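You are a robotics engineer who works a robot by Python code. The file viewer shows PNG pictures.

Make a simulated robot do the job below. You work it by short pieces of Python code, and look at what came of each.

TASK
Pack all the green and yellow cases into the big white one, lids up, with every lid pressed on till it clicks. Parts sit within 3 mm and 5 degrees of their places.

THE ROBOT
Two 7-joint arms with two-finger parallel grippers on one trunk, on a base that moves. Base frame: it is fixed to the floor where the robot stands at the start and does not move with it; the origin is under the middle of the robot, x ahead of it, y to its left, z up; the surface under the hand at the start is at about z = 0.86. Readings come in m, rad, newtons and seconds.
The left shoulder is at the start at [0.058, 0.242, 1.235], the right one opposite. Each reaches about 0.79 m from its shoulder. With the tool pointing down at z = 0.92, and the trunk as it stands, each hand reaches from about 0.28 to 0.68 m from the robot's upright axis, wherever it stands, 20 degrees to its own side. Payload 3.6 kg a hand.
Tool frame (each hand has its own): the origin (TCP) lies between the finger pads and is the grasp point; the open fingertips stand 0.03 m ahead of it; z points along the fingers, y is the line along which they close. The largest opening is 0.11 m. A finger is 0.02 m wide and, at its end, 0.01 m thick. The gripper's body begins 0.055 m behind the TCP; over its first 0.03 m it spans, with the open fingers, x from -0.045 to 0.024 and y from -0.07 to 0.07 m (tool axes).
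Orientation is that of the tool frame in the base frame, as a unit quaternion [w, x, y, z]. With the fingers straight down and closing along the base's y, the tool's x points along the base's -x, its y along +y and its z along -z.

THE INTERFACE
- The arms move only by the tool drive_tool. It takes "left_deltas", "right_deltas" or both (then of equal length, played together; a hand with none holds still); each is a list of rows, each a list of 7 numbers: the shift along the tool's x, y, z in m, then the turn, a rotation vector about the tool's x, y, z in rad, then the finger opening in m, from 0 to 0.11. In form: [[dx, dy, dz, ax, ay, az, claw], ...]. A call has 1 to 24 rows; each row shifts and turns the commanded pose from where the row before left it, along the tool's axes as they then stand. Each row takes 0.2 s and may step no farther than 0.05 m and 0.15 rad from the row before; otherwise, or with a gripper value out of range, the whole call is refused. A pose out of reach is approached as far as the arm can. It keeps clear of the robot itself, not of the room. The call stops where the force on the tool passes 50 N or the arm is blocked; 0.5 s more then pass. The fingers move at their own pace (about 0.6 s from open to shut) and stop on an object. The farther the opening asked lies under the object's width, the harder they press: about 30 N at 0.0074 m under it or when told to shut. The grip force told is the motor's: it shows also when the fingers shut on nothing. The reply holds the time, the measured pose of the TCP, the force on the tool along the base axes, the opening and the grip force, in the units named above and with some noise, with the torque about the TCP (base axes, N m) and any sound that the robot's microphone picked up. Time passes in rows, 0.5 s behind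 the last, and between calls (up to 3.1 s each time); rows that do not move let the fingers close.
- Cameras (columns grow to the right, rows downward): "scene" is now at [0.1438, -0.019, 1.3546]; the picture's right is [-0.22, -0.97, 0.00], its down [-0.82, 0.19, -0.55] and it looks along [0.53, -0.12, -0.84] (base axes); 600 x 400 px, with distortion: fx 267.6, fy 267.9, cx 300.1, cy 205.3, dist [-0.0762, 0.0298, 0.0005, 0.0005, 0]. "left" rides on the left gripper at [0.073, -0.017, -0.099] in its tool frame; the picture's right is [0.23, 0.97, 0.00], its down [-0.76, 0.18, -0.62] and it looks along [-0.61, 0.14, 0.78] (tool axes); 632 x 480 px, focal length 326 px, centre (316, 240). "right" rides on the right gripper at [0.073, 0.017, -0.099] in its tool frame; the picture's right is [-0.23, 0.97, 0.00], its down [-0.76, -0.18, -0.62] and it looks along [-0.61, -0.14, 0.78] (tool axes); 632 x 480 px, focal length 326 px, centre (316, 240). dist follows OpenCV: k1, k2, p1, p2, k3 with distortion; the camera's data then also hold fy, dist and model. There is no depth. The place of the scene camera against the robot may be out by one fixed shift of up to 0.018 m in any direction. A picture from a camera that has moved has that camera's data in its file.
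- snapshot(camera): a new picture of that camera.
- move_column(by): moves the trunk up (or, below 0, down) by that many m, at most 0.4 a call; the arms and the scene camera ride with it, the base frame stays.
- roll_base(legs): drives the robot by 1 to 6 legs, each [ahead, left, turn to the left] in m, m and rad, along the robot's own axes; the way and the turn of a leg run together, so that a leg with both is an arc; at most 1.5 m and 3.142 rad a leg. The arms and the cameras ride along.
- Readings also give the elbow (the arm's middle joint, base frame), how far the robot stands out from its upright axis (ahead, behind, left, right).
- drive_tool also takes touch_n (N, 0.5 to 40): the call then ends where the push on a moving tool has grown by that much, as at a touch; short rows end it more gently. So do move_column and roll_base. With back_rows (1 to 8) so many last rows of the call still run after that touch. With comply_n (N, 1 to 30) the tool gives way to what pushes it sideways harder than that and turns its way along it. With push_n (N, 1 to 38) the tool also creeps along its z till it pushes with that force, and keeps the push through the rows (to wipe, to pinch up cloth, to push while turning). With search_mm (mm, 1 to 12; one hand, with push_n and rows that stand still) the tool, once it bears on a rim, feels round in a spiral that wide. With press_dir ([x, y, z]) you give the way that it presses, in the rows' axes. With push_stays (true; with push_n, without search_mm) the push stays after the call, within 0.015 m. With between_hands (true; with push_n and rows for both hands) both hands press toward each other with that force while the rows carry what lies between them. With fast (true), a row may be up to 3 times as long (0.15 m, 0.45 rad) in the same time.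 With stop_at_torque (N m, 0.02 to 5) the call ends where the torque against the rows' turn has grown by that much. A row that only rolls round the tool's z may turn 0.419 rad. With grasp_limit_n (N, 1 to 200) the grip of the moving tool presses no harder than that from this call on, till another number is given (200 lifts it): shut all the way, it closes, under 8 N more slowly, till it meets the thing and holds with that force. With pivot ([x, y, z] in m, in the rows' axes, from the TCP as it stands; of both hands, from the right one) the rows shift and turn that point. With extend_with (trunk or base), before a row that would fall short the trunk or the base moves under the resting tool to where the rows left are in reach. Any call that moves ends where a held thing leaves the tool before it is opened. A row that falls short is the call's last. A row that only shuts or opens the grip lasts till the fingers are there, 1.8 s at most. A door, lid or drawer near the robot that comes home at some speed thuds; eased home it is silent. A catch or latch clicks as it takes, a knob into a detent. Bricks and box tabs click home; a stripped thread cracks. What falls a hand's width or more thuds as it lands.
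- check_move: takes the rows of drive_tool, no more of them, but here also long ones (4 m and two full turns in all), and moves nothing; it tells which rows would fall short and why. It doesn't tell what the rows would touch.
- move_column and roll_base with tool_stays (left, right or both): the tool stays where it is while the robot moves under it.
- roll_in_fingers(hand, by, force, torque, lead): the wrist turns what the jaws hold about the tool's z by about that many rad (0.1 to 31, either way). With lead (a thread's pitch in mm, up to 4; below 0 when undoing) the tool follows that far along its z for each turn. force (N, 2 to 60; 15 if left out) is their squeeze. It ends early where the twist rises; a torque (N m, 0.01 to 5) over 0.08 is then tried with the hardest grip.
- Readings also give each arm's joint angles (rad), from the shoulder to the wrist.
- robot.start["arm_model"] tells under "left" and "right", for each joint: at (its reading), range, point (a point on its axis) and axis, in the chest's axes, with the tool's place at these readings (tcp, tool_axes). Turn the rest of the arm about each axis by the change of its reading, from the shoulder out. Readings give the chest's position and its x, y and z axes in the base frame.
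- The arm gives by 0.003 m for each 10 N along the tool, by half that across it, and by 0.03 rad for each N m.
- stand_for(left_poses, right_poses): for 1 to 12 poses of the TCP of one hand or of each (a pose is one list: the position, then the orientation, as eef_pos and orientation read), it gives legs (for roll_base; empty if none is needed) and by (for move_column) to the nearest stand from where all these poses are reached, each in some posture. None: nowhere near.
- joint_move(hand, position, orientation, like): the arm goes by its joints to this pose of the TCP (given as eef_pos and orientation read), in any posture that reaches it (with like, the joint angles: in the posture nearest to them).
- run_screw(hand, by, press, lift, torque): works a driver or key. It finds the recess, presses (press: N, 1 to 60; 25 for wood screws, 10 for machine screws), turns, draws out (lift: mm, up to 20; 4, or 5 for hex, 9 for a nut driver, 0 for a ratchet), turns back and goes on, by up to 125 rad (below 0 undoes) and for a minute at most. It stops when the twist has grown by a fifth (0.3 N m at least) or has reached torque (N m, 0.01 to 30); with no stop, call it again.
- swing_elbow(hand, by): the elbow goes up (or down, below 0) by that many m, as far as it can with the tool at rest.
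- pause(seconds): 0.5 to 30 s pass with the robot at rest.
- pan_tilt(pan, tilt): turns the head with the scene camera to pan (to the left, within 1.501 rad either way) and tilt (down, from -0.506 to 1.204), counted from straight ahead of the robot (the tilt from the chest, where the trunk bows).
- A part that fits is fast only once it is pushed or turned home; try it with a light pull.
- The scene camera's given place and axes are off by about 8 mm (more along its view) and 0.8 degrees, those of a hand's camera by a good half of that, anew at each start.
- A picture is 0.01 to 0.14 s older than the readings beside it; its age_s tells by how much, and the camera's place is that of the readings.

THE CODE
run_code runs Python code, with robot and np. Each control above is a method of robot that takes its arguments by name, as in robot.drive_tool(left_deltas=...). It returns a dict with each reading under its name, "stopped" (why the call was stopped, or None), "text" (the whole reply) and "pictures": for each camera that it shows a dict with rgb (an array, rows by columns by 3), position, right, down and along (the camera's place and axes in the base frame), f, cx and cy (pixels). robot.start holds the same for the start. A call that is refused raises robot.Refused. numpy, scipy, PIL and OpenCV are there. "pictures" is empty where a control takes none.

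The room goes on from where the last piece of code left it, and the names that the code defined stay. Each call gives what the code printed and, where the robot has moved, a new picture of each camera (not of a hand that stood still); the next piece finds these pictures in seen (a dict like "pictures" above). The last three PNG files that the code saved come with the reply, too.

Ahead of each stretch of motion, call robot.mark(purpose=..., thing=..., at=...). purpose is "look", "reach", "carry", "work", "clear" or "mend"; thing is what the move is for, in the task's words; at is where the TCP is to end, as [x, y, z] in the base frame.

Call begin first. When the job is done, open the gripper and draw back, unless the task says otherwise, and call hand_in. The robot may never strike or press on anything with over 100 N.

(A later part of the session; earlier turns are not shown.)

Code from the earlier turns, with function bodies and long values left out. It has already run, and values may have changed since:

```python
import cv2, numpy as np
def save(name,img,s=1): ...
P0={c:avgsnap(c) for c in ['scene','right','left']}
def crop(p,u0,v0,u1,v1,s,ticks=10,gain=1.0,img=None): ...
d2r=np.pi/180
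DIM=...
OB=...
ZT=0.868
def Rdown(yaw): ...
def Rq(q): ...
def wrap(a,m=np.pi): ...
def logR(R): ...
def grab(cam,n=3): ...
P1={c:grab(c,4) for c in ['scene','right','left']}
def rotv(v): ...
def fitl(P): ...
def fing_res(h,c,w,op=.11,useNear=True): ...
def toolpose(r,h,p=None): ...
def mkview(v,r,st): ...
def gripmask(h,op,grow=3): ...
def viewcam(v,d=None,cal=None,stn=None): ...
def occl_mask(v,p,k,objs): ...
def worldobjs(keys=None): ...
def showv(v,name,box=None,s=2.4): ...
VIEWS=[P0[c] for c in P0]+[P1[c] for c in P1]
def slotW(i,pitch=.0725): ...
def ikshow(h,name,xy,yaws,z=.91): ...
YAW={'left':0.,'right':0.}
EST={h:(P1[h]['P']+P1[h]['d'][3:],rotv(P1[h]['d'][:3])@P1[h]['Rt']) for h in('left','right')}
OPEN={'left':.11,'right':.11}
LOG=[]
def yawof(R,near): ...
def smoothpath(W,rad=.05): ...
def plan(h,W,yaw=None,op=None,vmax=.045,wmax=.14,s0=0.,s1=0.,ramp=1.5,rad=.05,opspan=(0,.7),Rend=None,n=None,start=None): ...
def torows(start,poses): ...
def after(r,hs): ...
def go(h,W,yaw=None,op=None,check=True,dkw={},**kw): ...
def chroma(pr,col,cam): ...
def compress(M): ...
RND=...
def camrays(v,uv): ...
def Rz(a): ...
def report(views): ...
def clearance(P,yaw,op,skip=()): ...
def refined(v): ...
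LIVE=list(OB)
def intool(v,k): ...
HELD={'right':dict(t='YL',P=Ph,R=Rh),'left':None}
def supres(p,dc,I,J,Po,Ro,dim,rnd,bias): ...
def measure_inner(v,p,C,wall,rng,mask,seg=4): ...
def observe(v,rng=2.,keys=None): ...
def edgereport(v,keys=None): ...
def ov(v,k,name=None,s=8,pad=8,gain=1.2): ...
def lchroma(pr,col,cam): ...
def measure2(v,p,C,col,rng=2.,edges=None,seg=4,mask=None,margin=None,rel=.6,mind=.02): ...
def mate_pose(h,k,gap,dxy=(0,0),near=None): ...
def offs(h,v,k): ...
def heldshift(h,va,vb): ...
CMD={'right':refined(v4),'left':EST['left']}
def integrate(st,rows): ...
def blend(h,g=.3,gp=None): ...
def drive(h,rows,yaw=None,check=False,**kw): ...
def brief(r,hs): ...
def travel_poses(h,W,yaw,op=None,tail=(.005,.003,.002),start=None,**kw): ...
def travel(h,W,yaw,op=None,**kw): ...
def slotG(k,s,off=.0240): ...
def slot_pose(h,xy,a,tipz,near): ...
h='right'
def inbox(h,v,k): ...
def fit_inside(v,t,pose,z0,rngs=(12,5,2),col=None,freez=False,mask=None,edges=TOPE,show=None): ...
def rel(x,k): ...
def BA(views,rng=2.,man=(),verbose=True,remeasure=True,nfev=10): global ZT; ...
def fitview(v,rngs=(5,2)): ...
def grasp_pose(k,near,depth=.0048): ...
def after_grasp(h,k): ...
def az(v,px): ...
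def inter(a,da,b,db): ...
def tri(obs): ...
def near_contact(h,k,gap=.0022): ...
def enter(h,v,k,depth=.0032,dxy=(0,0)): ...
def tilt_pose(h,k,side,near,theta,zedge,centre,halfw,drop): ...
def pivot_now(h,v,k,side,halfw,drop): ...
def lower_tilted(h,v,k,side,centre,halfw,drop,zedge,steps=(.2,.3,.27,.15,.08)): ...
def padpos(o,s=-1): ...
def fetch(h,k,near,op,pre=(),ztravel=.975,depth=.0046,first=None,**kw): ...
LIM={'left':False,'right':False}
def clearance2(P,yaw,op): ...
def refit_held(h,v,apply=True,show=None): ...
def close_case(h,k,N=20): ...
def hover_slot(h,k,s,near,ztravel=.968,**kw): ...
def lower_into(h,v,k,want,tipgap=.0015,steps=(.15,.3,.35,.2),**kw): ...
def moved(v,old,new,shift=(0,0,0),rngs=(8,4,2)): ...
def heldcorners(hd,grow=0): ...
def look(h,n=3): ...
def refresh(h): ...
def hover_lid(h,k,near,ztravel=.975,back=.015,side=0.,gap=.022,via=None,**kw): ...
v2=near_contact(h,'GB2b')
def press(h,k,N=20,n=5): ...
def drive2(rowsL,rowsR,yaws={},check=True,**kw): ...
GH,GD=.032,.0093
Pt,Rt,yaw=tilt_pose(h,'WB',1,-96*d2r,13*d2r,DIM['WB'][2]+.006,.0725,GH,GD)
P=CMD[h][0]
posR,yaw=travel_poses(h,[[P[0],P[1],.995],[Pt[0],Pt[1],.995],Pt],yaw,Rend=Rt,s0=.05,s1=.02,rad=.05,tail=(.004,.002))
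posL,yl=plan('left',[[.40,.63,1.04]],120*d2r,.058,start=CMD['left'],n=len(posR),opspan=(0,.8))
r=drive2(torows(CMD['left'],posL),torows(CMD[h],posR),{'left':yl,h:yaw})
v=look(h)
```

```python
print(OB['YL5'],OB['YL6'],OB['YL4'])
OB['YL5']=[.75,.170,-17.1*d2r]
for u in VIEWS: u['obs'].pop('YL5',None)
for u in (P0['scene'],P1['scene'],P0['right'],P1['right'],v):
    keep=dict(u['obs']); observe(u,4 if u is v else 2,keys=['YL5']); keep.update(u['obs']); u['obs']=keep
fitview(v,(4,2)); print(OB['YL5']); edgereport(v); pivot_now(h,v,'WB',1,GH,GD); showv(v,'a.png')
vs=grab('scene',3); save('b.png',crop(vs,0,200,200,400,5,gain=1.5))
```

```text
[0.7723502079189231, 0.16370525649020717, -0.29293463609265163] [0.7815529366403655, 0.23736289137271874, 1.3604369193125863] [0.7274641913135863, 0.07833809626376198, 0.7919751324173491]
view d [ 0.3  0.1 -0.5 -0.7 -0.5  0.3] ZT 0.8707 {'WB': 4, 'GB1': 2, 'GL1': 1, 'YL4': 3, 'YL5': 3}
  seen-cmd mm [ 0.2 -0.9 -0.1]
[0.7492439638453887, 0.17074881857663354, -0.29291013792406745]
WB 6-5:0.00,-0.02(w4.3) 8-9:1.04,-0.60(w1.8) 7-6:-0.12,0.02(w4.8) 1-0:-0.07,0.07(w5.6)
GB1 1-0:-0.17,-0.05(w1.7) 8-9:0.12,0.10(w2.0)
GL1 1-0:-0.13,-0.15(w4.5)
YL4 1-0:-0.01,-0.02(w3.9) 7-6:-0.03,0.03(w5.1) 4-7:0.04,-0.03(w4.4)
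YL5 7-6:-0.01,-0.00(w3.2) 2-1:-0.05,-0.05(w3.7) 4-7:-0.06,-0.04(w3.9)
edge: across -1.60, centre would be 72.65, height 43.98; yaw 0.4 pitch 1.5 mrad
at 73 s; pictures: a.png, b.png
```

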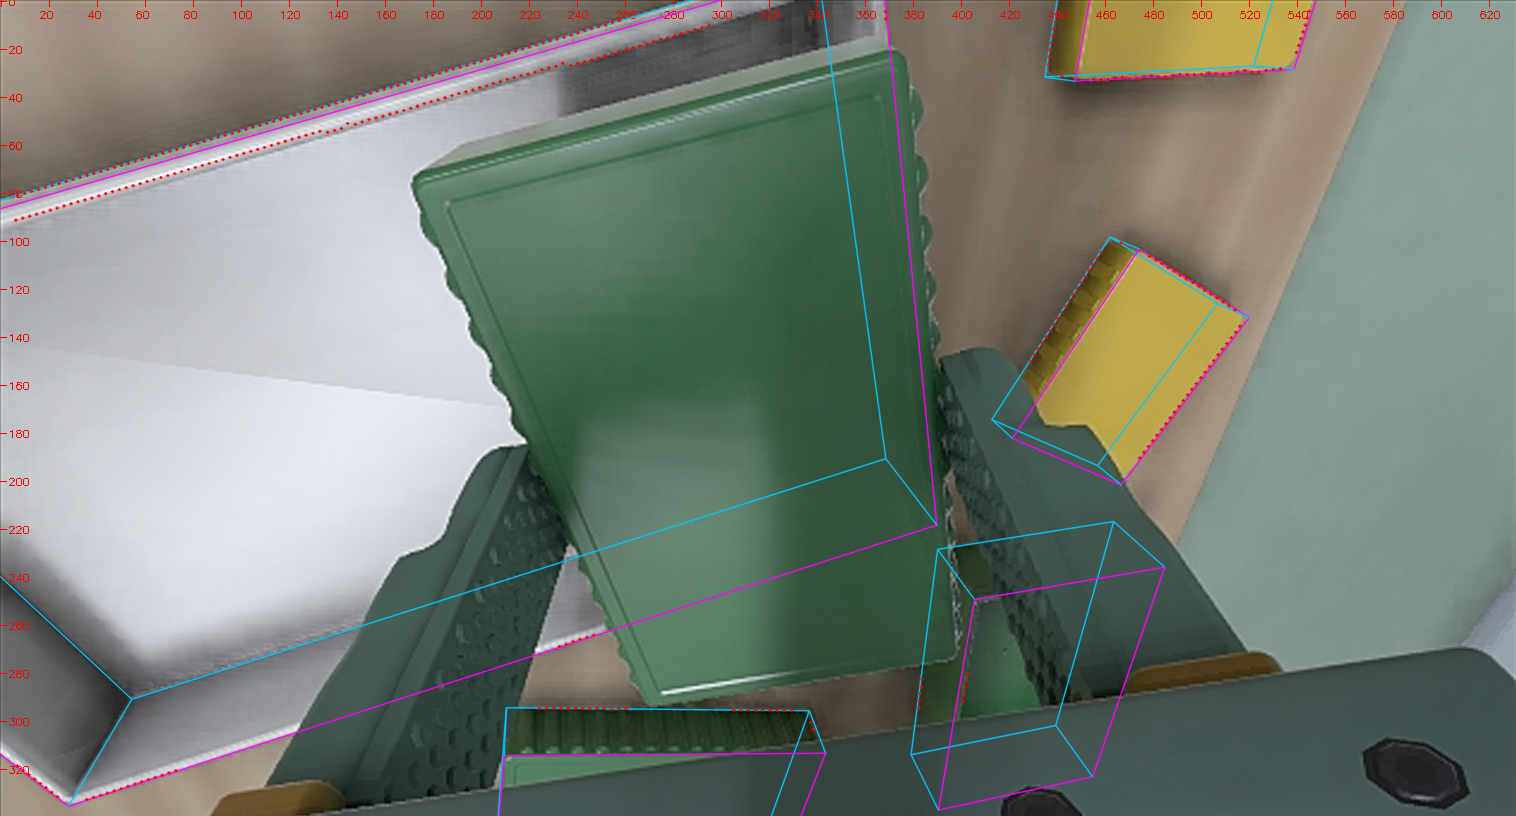

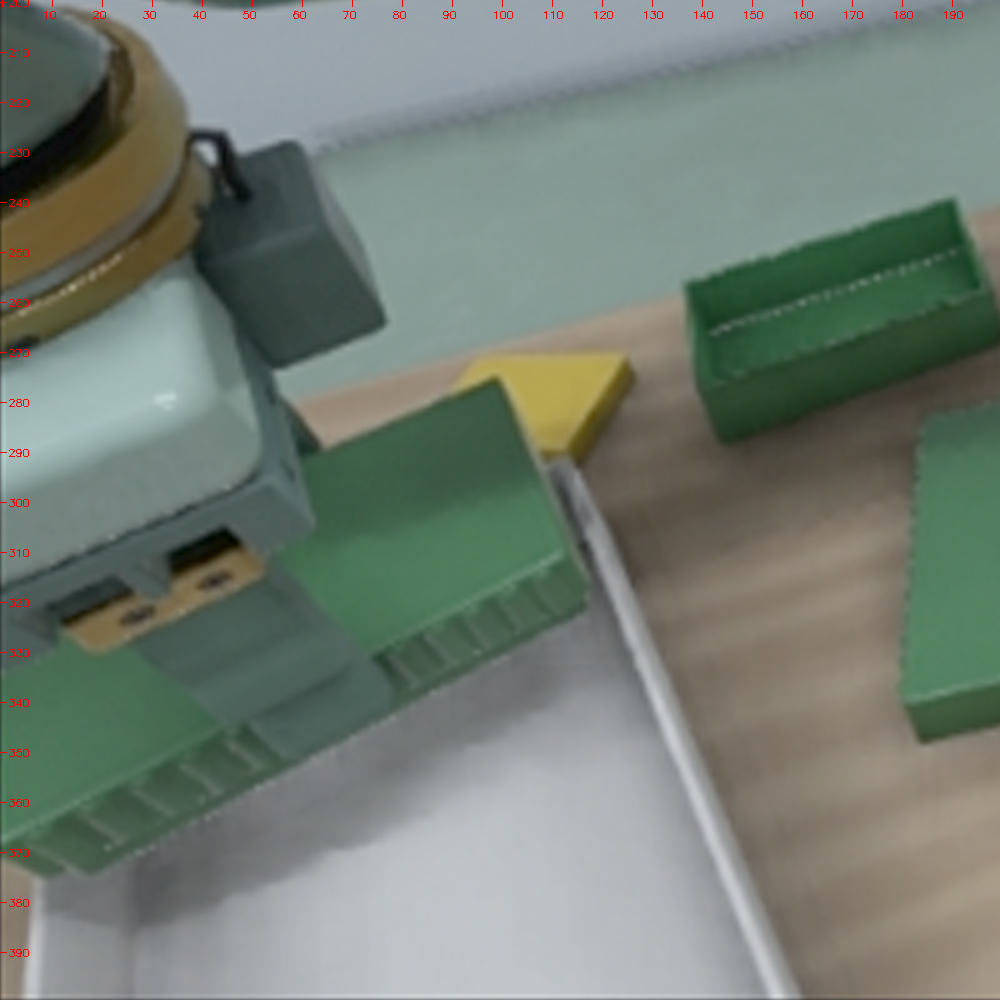

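```python
def lower_tilted(h,v,k,side,centre,halfw,drop,zedge,steps=(.2,.3,.27,.15,.08),**kw):
    q,R0=pivot_now(h,v,k,side,halfw,drop); P,R=refined(v); o=OPEN[h]
    dt=R.T@(R0@np.array([-q[0],side*(centre-halfw)-q[1],0])); dn=R.T@np.array([0,0,q[2]+zedge])
    rows=[list(dt*.8+dn*.06)+[0,0,0,o]]+[list(dn*s*.94+(dt*.2 if i==0 else 0))+[0,0,0,o] for i,s in enumerate(steps)]
    if 'grasp_limit_n' in kw: LIM[h]=True
    return drive(h,rows,check=True,**kw)
blend(h,.3,1.)
r=lower_tilted(h,v,'WB',1,.0728,GH,GD,.0018,steps=(.2,.28,.26,.15,.07,.04),grasp_limit_n=8)
v2=look(h); fitview(v2,(4,2)); edgereport(v2,['WB']); pivot_now(h,v2,'WB',1,GH,GD); refit_held(h,v2,False); showv(v2,'a.png')
```

```text
edge: across -1.60, centre would be 72.65, height 43.98; yaw 0.4 pitch 1.5 mrad
t 74.8 stopped=None
 right P[0.6104, 0.1393, 0.9325] F[1.5, -0.3, 1.4] T[0.09, 0.0, 0.0] op 0.0694 gf 10.5 q[1.8, 0.34, -1.41, 1.72, -2.52, 2.1, -0.86]
  est-cmd mm [-0.6 -0.9  0.6] mrad [2.7 1.  0.7]
view d [-0.3  0.7  0.6 -0.   0.4  0.1] ZT 0.8708 {'WB': 4, 'GB1': 1, 'YL4': 4, 'YL5': 4}
  seen-cmd mm [-0.1  0.3  1.5]
WB 1-0:-0.01,0.04(w5.5) 8-9:1.37,0.01(w2.7) 7-6:0.04,-0.10(w5.0) 4-7:-0.04,0.04(w3.8)
edge: across 0.26, centre would be 72.53, height 3.43; yaw 0.4 pitch -1.0 mrad
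held change [-0.12  0.1  -0.13  0.67] 6-2:-0.39,-0.37 2-1:0.24,0.02 5-4:0.34,-0.01 7-6:1.69,0.46 4-7:-0.24,0.29
at 75 s; pictures: scene, right, a.png
```

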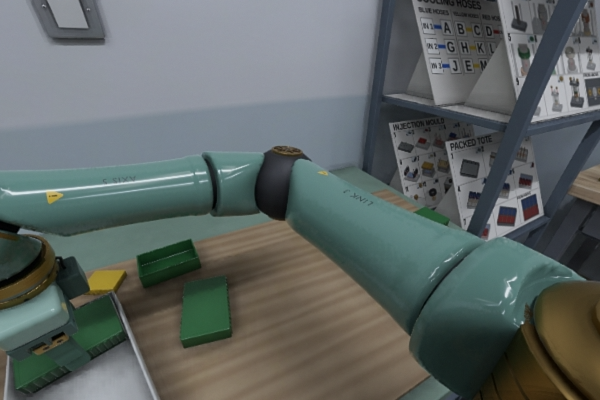

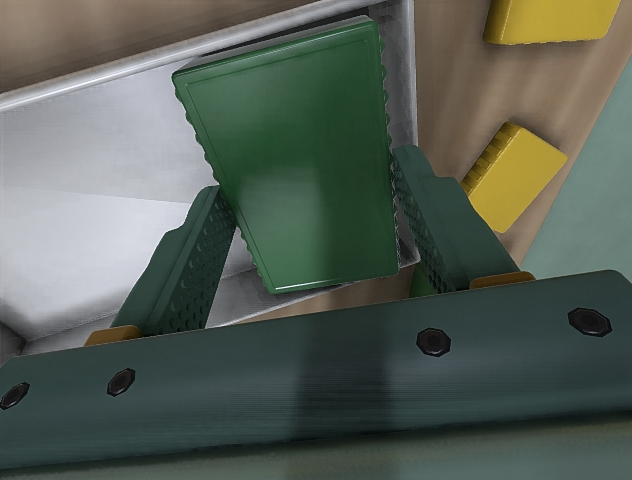

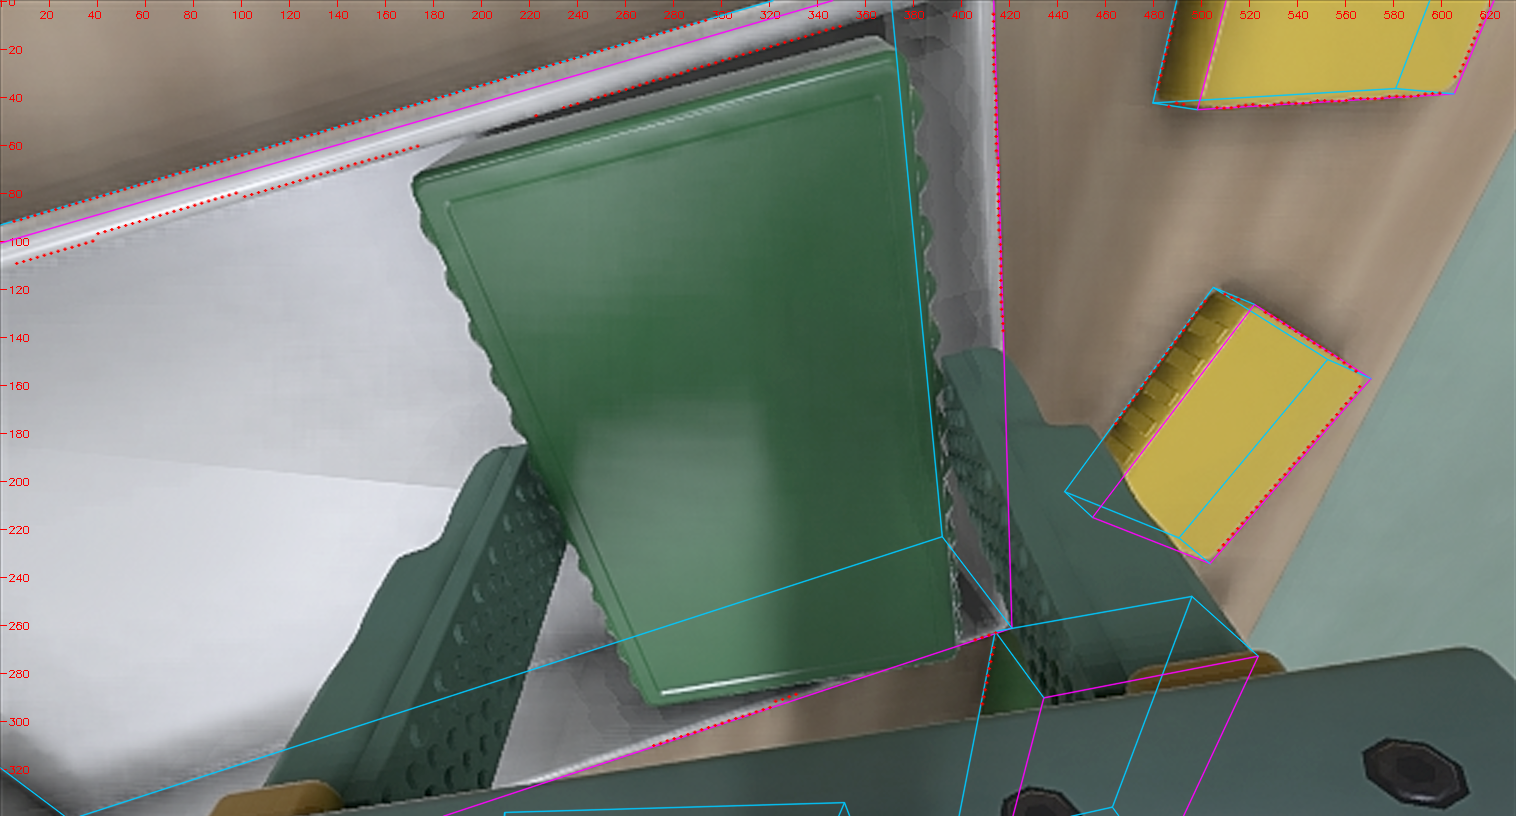

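```python
P,R=refined(v2)
robot.mark(purpose='clear',thing='green case',at=(P+[0,0,.05]).tolist())
r=drive(h,[[0,0,0,0,0,0,.078]]); HELD[h]=None
v3=look(h); fitview(v3,(3,2)); edgereport(v3,['WB'])
def slotW(i,pitch=.0725):
    x,y,a=OB[WK]; return np.array([x+i*pitch*np.cos(a),y+i*pitch*np.sin(a),a+np.pi/2])
WK='WB'
x,res=fit_inside(v3,'GL',slotW(1,.070),ZT+.003+GD,rngs=(12,6,3,2),show='a.png'); print(rel(x,'WB'),(x[3]-ZT)*1000,res)
```

```text
t 76.0 stopped=None
 right P[0.6119, 0.1406, 0.9324] F[0.6, -0.1, -0.3] T[-0.02, -0.01, -0.01] op 0.0776 gf 0.1 q[1.79, 0.34, -1.41, 1.72, -2.52, 2.09, -0.85]
  >> right_mean force: [0.14, 0.27, 0.43]
  est-cmd mm [1.  0.7 0.3] mrad [5.  6.2 0.8]
view d [-0.2 -0.4 -0.3 -0.6 -0.5 -0.2] ZT 0.8707 {'WB': 4, 'GB1': 1, 'YL4': 4, 'YL5': 4}
  seen-cmd mm [-0.4  0.1 -0.1]
WB 1-0:-0.02,0.05(w5.5) 8-9:1.39,-0.05(w3.1) 7-6:0.01,0.02(w5.0) 4-7:-0.00,0.08(w3.7)
(array([69.5,  0.3]), np.float64(-0.2)) 13.091880745196406 [ 0.59  0.3   0.31 -0.09 -0.03  0.04 -0.21  0.52]
at 76 s; pictures: scene, right, a.png
```

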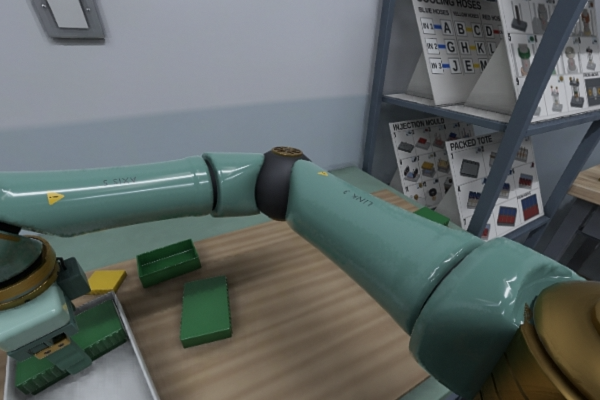

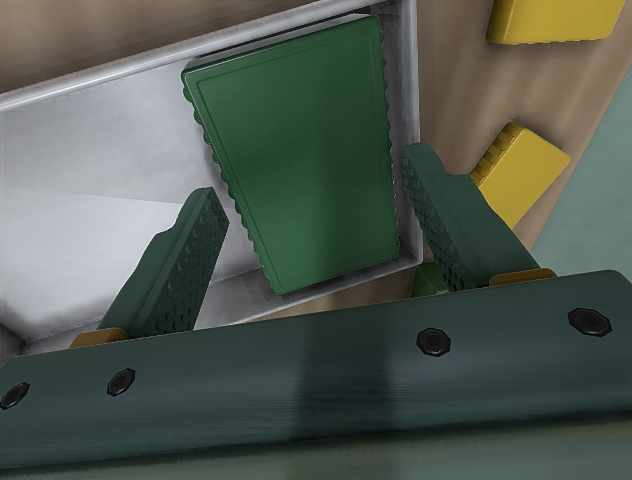

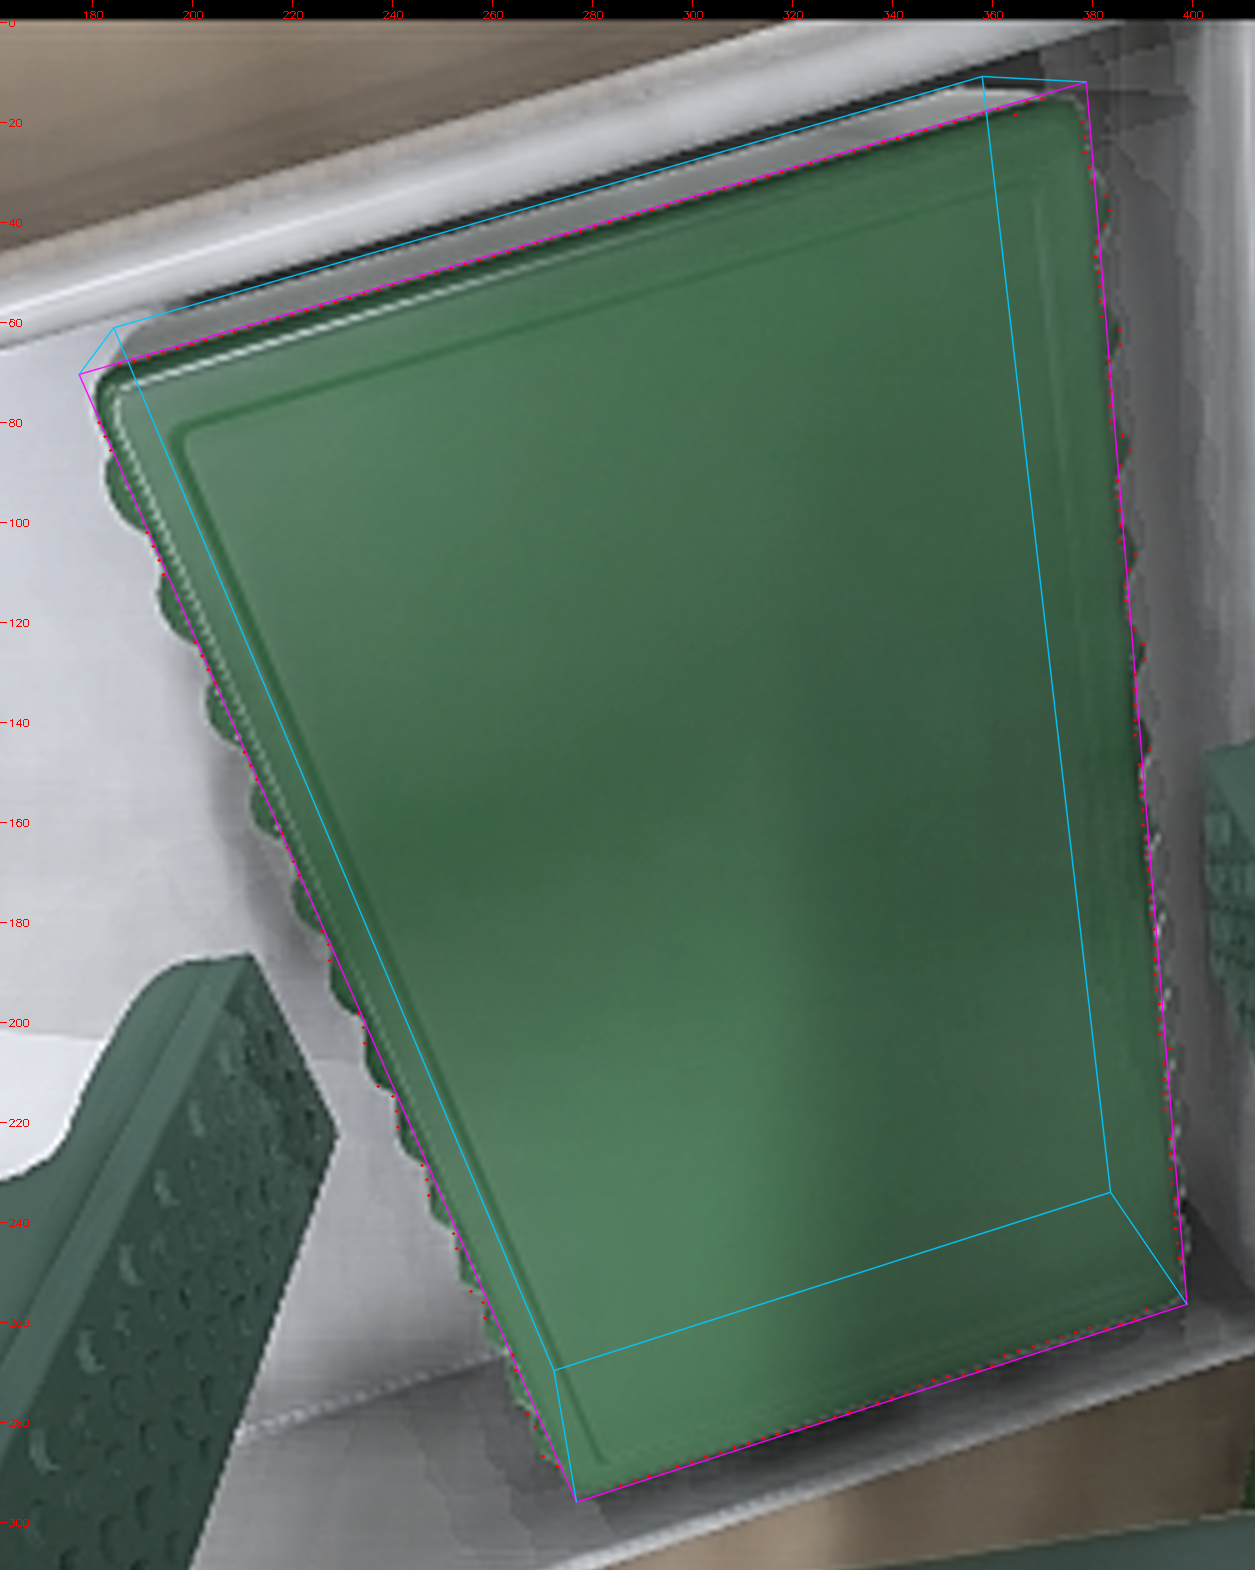

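```python
def pads(h,v,k,side):
    P,R=refined(v); R0=Rdown(YAW[h]+wrap(OB[k][2]+np.pi/2-YAW[h]))
    def f(o,s):
        q=R0.T@(P+R@np.array([0,s*side*o/2,.03])-[*OB[k][:2],ZT]); return side*q[1],-q[2]
    return f
f=pads(h,v3,'WB',1); oo=[o for o in np.arange(.078,.04,-.0001) if f(o,-1)[0]+.035>=.0725][0]; print(oo,np.round(np.array([f(.0776,-1),f(oo,-1),f(oo,1)])*1000,1))
```

```text
0.05979999999999948 [[28.8 23.6]
 [37.5 25.5]
 [95.9 38.6]]
at 76 s; pictures: none, as the robot has not moved
```

```python
robot.mark(purpose='carry',thing='green case',at=P.tolist())
r=drive(h,[[0,0,0,0,0,0,o] for o in (.068,.0635,.0602)])
v3=look(h); fitview(v3,(3,2)); edgereport(v3,['WB'])
x,res=fit_inside(v3,'GL',slotW(1,.0725),ZT+.0033+GD,rngs=(6,3,2)); print(rel(x,'WB'),(x[3]-ZT)*1000,res); GFAR=x
k='YL4'; Pg,yaw=grasp_pose(k,-135*d2r,.0046); print(clearance2(Pg,yaw,.056))
```

```text
t 77.7 stopped=None
 right P[0.6116, 0.1408, 0.9321] F[0.7, -0.4, 0.1] T[-0.01, -0.02, 0.0] op 0.0624 gf 0.1 q[1.79, 0.35, -1.41, 1.72, -2.52, 2.09, -0.84]
  >> right_mean force: [0.03, 0.04, -0.04]
  est-cmd mm [ 0.4  0.7 -0.1] mrad [ 0.3 -6.9 -1.2]
view d [ 0.   0.1  0.1 -0.6 -0.3  0.1] ZT 0.8707 {'WB': 4, 'YL4': 5, 'YL5': 4}
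  seen-cmd mm [-0.8  0.  -0.3]
WB 1-0:-0.02,0.03(w5.5) 8-9:1.33,-0.12(w2.8) 7-6:-0.00,-0.01(w5.1) 4-7:0.02,-0.02(w3.9)
(array([71.3,  0.5]), np.float64(-0.2)) 13.47521893114867 [ 0.59  0.16  0.21  0.12 -0.05  0.06  0.19 -0.1 ]
[('YL4', np.float64(5.3))]
at 78 s; pictures: scene, right
```

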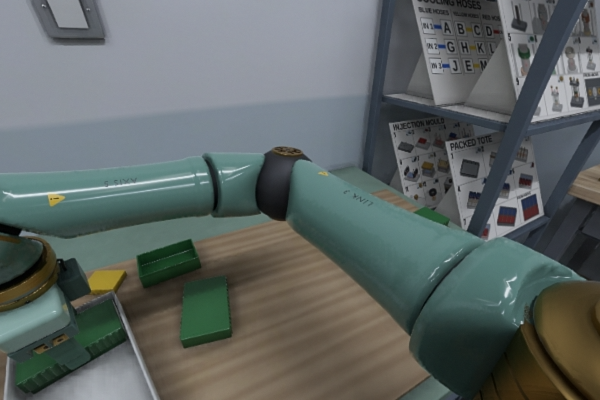

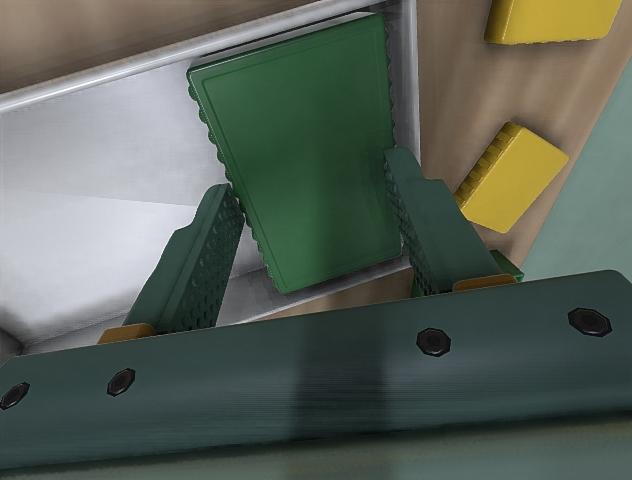

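```python
v3=look(h); v3['mask']=v3['mask']|gripmask(h,.060); fitview(v3,(3,2))
x,res=fit_inside(v3,'GL',slotW(1,.0725),ZT+.0033+GD,rngs=(6,3,2),freez=True); print(rel(x,'WB'),(x[3]-ZT)*1000,res); GFAR=x
save('a.png',crop(v3,150,0,470,320,3.5,gain=1.2)); print(DIM['WB'],RND['WB'])
```

```text
view d [ 0.   0.1  0.  -0.5 -0.2  0.1] ZT 0.8707 {'WB': 4, 'YL4': 5, 'YL5': 4}
  seen-cmd mm [-0.7  0.1 -0.3]
(array([71.3,  0.6]), np.float64(-0.2)) 13.574514203229748 [ 0.56  0.15  0.17  0.17 -0.07  0.04  0.06 -0.22]
[0.22735105163345076, 0.11842145771958809, 0.03767741323449798] [0.0004324089958349756, 0.0008034858589691823, 0.0012039741551554855, 0.0, 0.002470770680855417]
at 78 s; pictures: a.png
```

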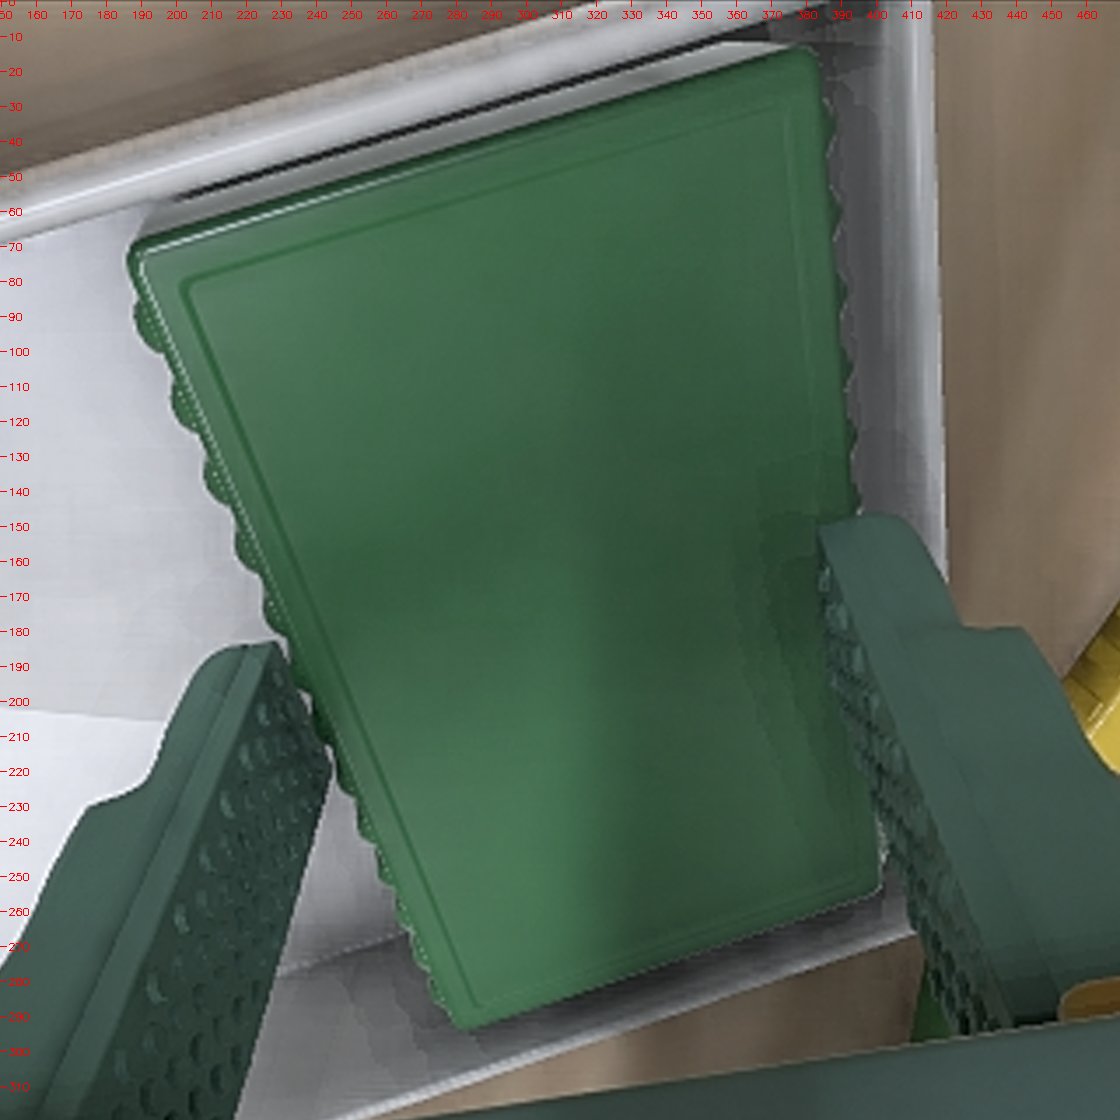

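```python
r=drive(h,[[0,0,0,0,0,0,.0592]],grasp_limit_n=200); LIM[h]=False
v3=look(h); fitview(v3,(3,2)); x,res=fit_inside(v3,'GL',slotW(1,.0725),ZT+.0033+GD,rngs=(6,3,2),freez=True); print(rel(x,'WB'),(x[3]-ZT)*1000,res); GFAR=x
if 72<rel(x,'WB')[0][0]<74.5:
    P,R=CMD[h]
    vg=fetch(h,'YL4',-135*d2r,OPEN[h],ztravel=.975,first=P+np.array([0,0,.045])+R@np.array([0,0,-.03])*[1,1,0],s0=.03,s1=.03,wmax=.125); showv(vg,'a.png')
```

```text
t 78.3 stopped=None
 right P[0.6114, 0.1403, 0.9326] F[0.1, -0.4, -0.2] T[0.02, -0.05, 0.01] op 0.0595 gf 0.1 q[1.8, 0.35, -1.41, 1.73, -2.52, 2.09, -0.84]
  >> right_mean force: [-0.12, 0.43, 0.04]
  est-cmd mm [ 0.1 -0.   0.5] mrad [ 0.2 -4.8 -0.8]
view d [ 0.1  0.2  0.  -0.4 -0.2  0. ] ZT 0.8707 {'WB': 4, 'YL4': 5, 'YL5': 4}
  seen-cmd mm [-0.9 -0.3 -0. ]
(array([73.6,  0.4]), np.float64(-0.2)) 13.279097735377498 [ 0.33  0.25  0.12  0.3  -0.01 -0.02 -0.92  0.02]
[0.7279 0.0783 0.909 ] -134.5 [('YL4', np.float64(7.0))]
11 rows
t 81.6 stopped=None
 right P[0.7292, 0.0773, 0.9078] F[-0.3, 0.0, -0.2] T[-0.01, 0.0, 0.02] op 0.0448 gf 29.9 q[1.77, 0.2, -1.36, 0.92, -2.45, 2.1, -0.81]
  est-cmd mm [ 1.3 -1.  -1.2] mrad [ 1.1  2.6 -0.7]
view d [-0.1  0.3  0.3 -0.4 -0.6  0.5] ZT 0.8706 {'WB': 2, 'GB1': 2, 'YL5': 2, 'YL4g': 4}
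  seen-cmd mm [ 0.6 -1.3  0.2]
in hand [-0.07 -0.17 38.23] [-3.9  2.3  5.2] grip depth 4.7
YL4g 5-4:0.15,0.18(w3.6) 0-3:0.16,0.31(w2.5) 6-5:0.06,0.10(w4.7) 7-6:0.27,0.23(w2.9)
at 82 s; pictures: scene, right, a.png
```

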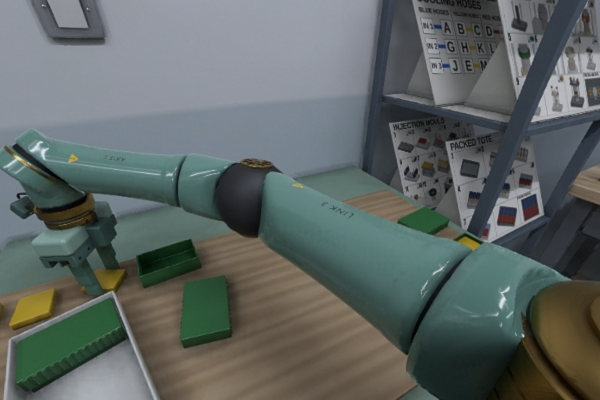

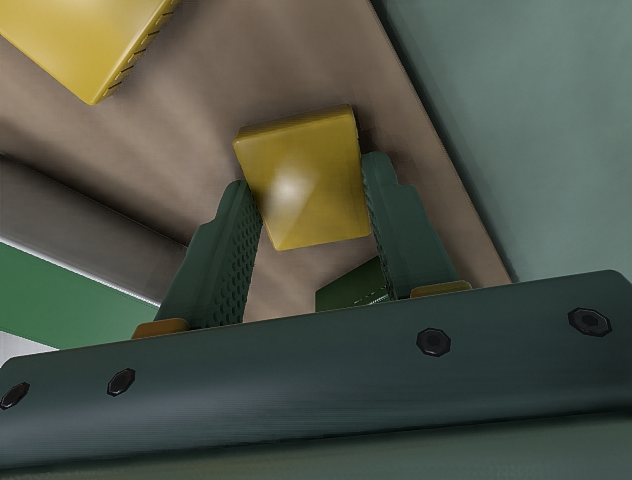

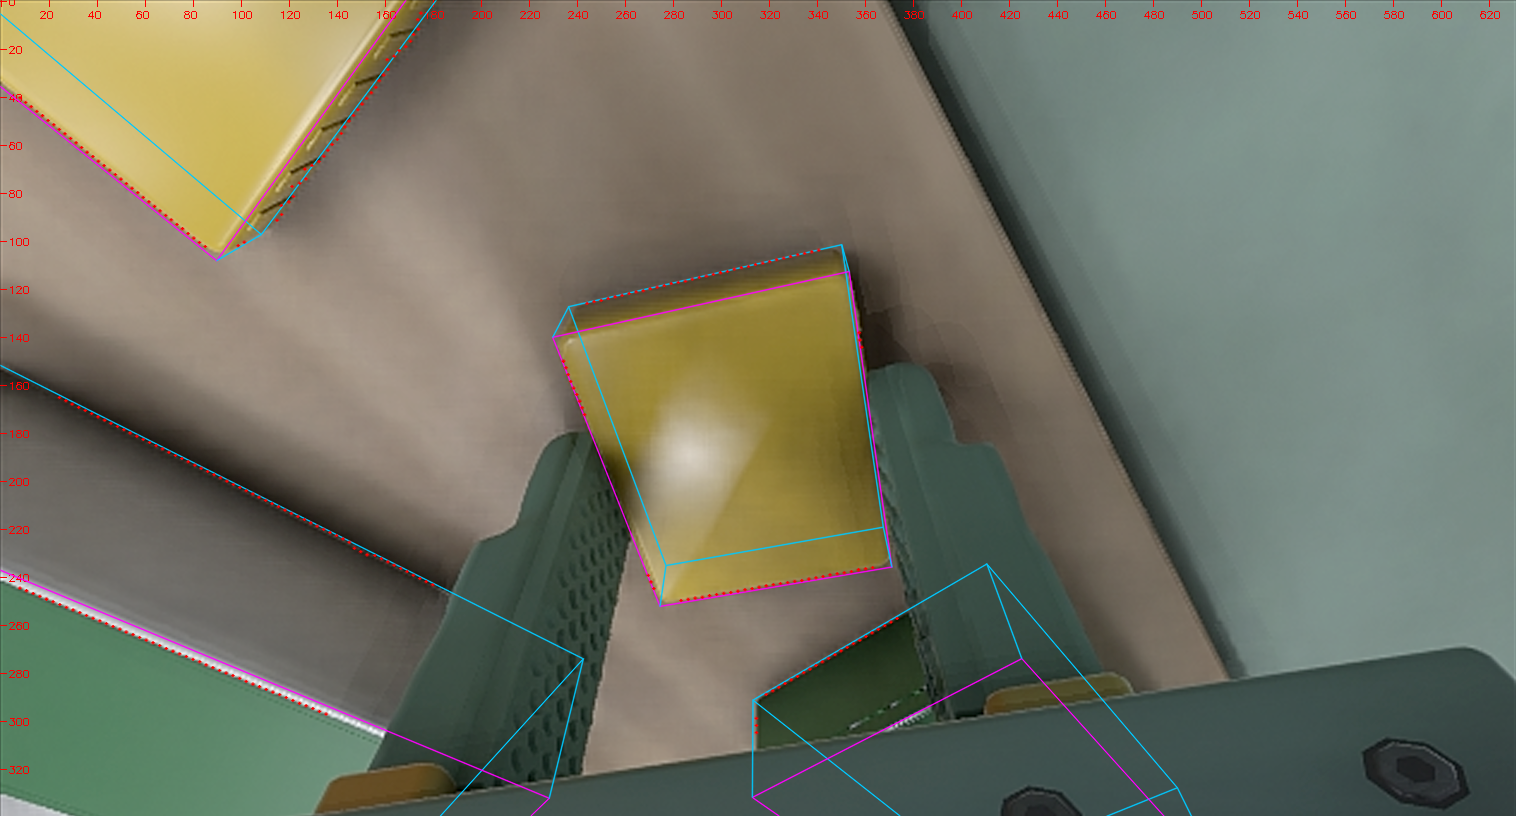

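```python
v=hover_lid(h,'YB1',-97*d2r,ztravel=.978,s0=.03); showv(v,'a.png'); ov(v,'YB1','b.png',7)
```

```text
13 rows
t 84.5 stopped=None
 right P[0.4972, 0.3096, 0.9465] F[0.2, -0.2, -0.2] T[0.0, 0.02, 0.0] op 0.0448 gf 29.7 q[1.82, -0.16, -1.38, 1.47, -2.38, 2.2, -0.6]
  est-cmd mm [-0.5 -0.1 -0.9] mrad [-1.3  1.5 -2.9]
view d [-0.1  0.  -0.5  0.8  0.3  0.2] ZT 0.8706 {'WB': 2, 'YB1': 4, 'YB2': 5, 'YB3': 5}
  seen-cmd mm [-0.   1.3 -0.3]
held change [ 0.02 -0.01 -1.66 -0.18] 4-7:0.08,0.01 5-4:0.37,0.44 7-6:0.16,0.14 2-1:-0.21,1.36
YB1 5-4:0.24,-0.25(w2.2) 0-3:0.01,0.02(w3.0) 7-6:-0.08,0.04(w3.8) 11-8:0.09,0.03(w4.8)
offset mm [13.55  0.09 21.46] mrad [ 2.2  0.9 -1.6]
at 85 s; pictures: scene, right, a.png, b.png
```

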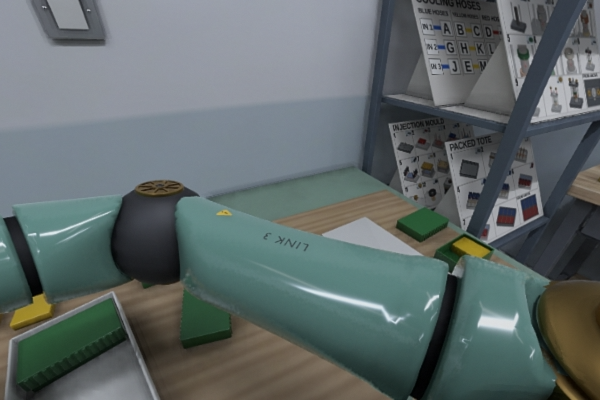

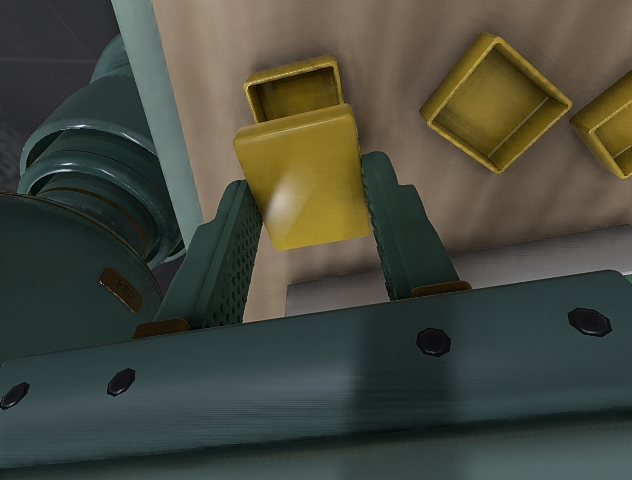

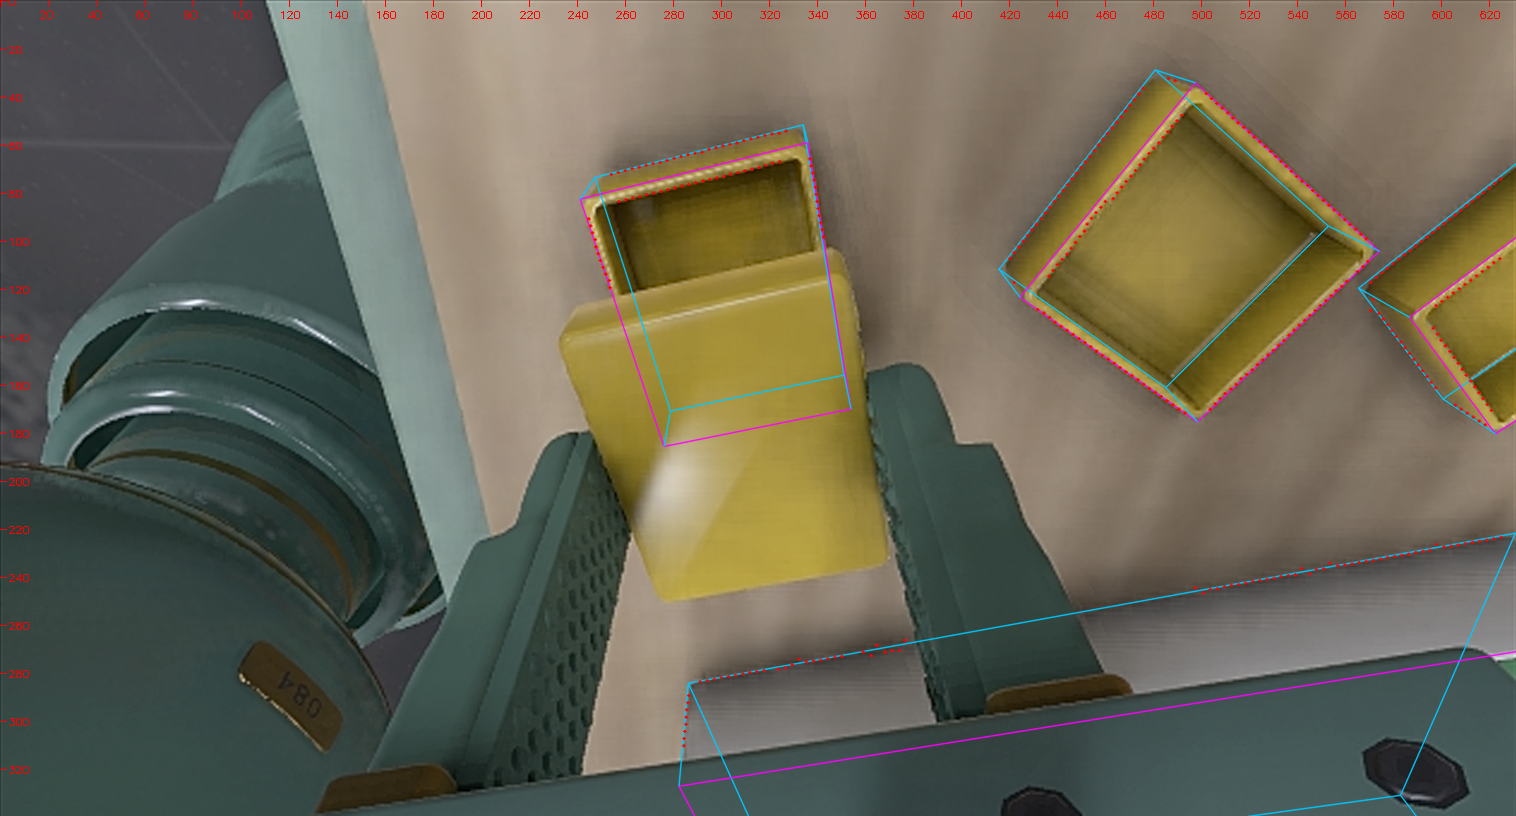

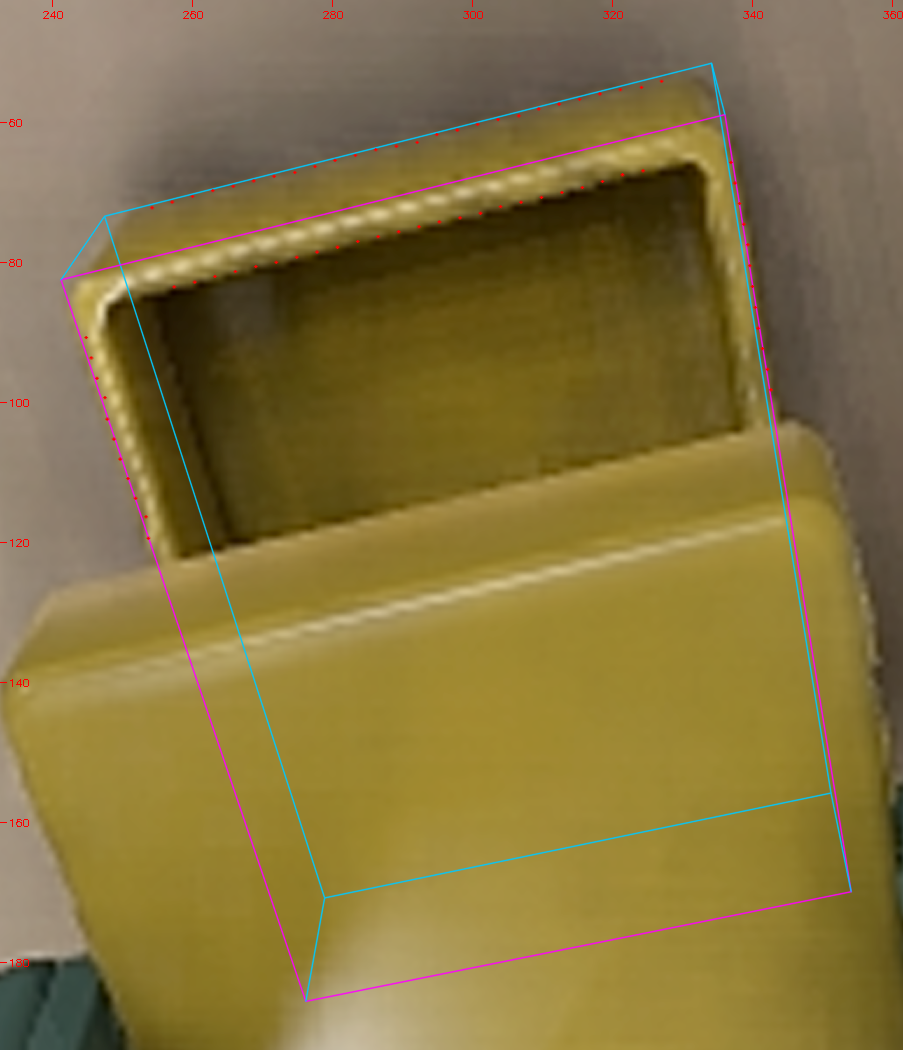

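```python
v4,r=close_case(h,'YB1')
```

```text
t 85.6 stopped=None
 right P[0.4997, 0.3245, 0.9273] F[0.6, -0.3, -0.1] T[-0.02, 0.01, -0.01] op 0.0448 gf 29.4 q[1.78, -0.2, -1.4, 1.42, -2.39, 2.15, -0.59]
  est-cmd mm [ 0.4  1.5 -0.6] mrad [ 6.6  1.3 -2.3]
view d [-0.  -0.2 -1.2  0.  -0.4 -0. ] ZT 0.8706 {'YB1': 1, 'YB2': 6, 'YB3': 4}
  seen-cmd mm [0.1 1.  0.1]
YB1 0-3:-0.19,-0.29(w2.0)
offset mm [-0.48 -0.26  2.54] mrad [ 0.6 -7.4 -3.4]
offset mm [-0.48 -0.26  2.54] mrad [ 0.6 -7.4 -3.4]
offset mm [-0.48 -0.26  2.54] mrad [ 0.6 -7.4 -3.4]
t 86.8 stopped=None
 right P[0.5003, 0.3229, 0.9214] F[0.2, 0.5, -0.5] T[0.01, 0.02, -0.02] op 0.0448 gf 30.2 q[1.77, -0.19, -1.41, 1.42, -2.4, 2.14, -0.59]
  est-cmd mm [ 1.2 -0.1 -0.6] mrad [ 4.6  0.9 -5. ]
view d [-0.3 -0.6 -0.3  0.1  0.5  0.4] ZT 0.8706 {'YB2': 6, 'YB3': 2}
  seen-cmd mm [0.9 0.9 0.9]
offset mm [-0.05 -1.18 -2.6 ] mrad [ 0.5 -7.8 -2.1]
t 87.9 stopped=None
 right P[0.4991, 0.3228, 0.9133] F[2.2, 0.2, 18.7] T[-0.15, 0.04, 0.0] op 0.0448 gf 30.2 q[1.75, -0.19, -1.42, 1.42, -2.4, 2.13, -0.58]
  >> right_mean force: [1.43, 0.2, 11.31]
  >> heard: snap
  est-cmd mm [-0.4 -0.2 -8.5] mrad [ 1.7 -0.7 -2. ]
view d [-0.2 -0.6 -0.4  0.7  0.2  0. ] ZT 0.8706 {'YB2': 7, 'YB3': 2}
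  seen-cmd mm [0.8 1.  1. ]
offset mm [  0.08  -0.91 -10.97] mrad [ 1.6 -7.8 -1.2]
held change [ 0.01  0.01 -0.11 -0.26] 4-7:0.09,0.02 5-4:0.26,0.32 7-6:0.08,0.10 2-1:-0.02,0.10
at 88 s; pictures: scene, right
```

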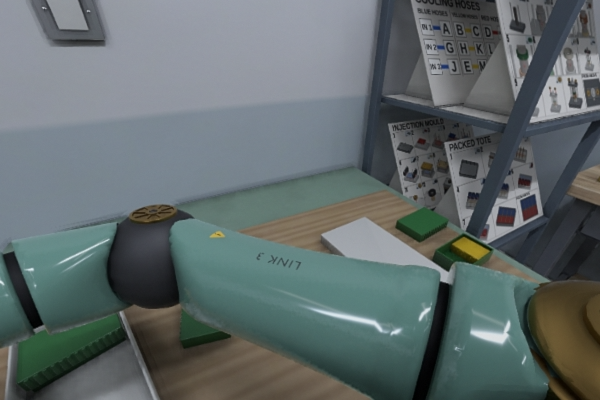

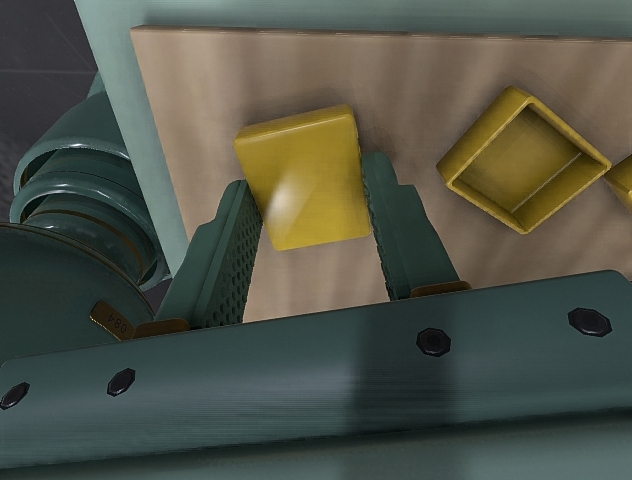

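```python
LIVE.remove('YB1'); HELD[h]['fixed']=True
v=hover_slot(h,'GB3b',1,-196*d2r,ztravel=.982,via=[[.47,-.17,.982]],vmax=.049,rad=.09,s0=.05,s1=.03); showv(v,'a.png')
```

```text
21 rows
t 92.5 stopped=None
 right P[0.2838, -0.3908, 0.947] F[0.1, 0.9, -1.0] T[-0.01, 0.01, 0.02] op 0.0448 gf 30.1 q[1.73, 2.25, -1.34, 2.06, -2.15, 2.07, -0.6]
  est-cmd mm [ 0.2 -2.   1.7] mrad [-3.1  6.5  6. ]
view d [ 0.1 -0.1 -0.4  0.4 -0.5  0.1] ZT 0.8706 {'WL': 3, 'GB3b': 4}
  seen-cmd mm [ 1.  -1.1  1.5]
GB3b 10-11:-0.30,0.13(w3.7) 6-5:0.04,-0.06(w4.7) 5-4:-0.06,0.08(w4.2) 3-2:-0.00,-0.09(w2.5)
in GB3b [22.26 -1.55 38.5 ] yaw mrad 6.2 tilt [4.  7.8] tip over rim 19.0
at 93 s; pictures: scene, right, a.png
```

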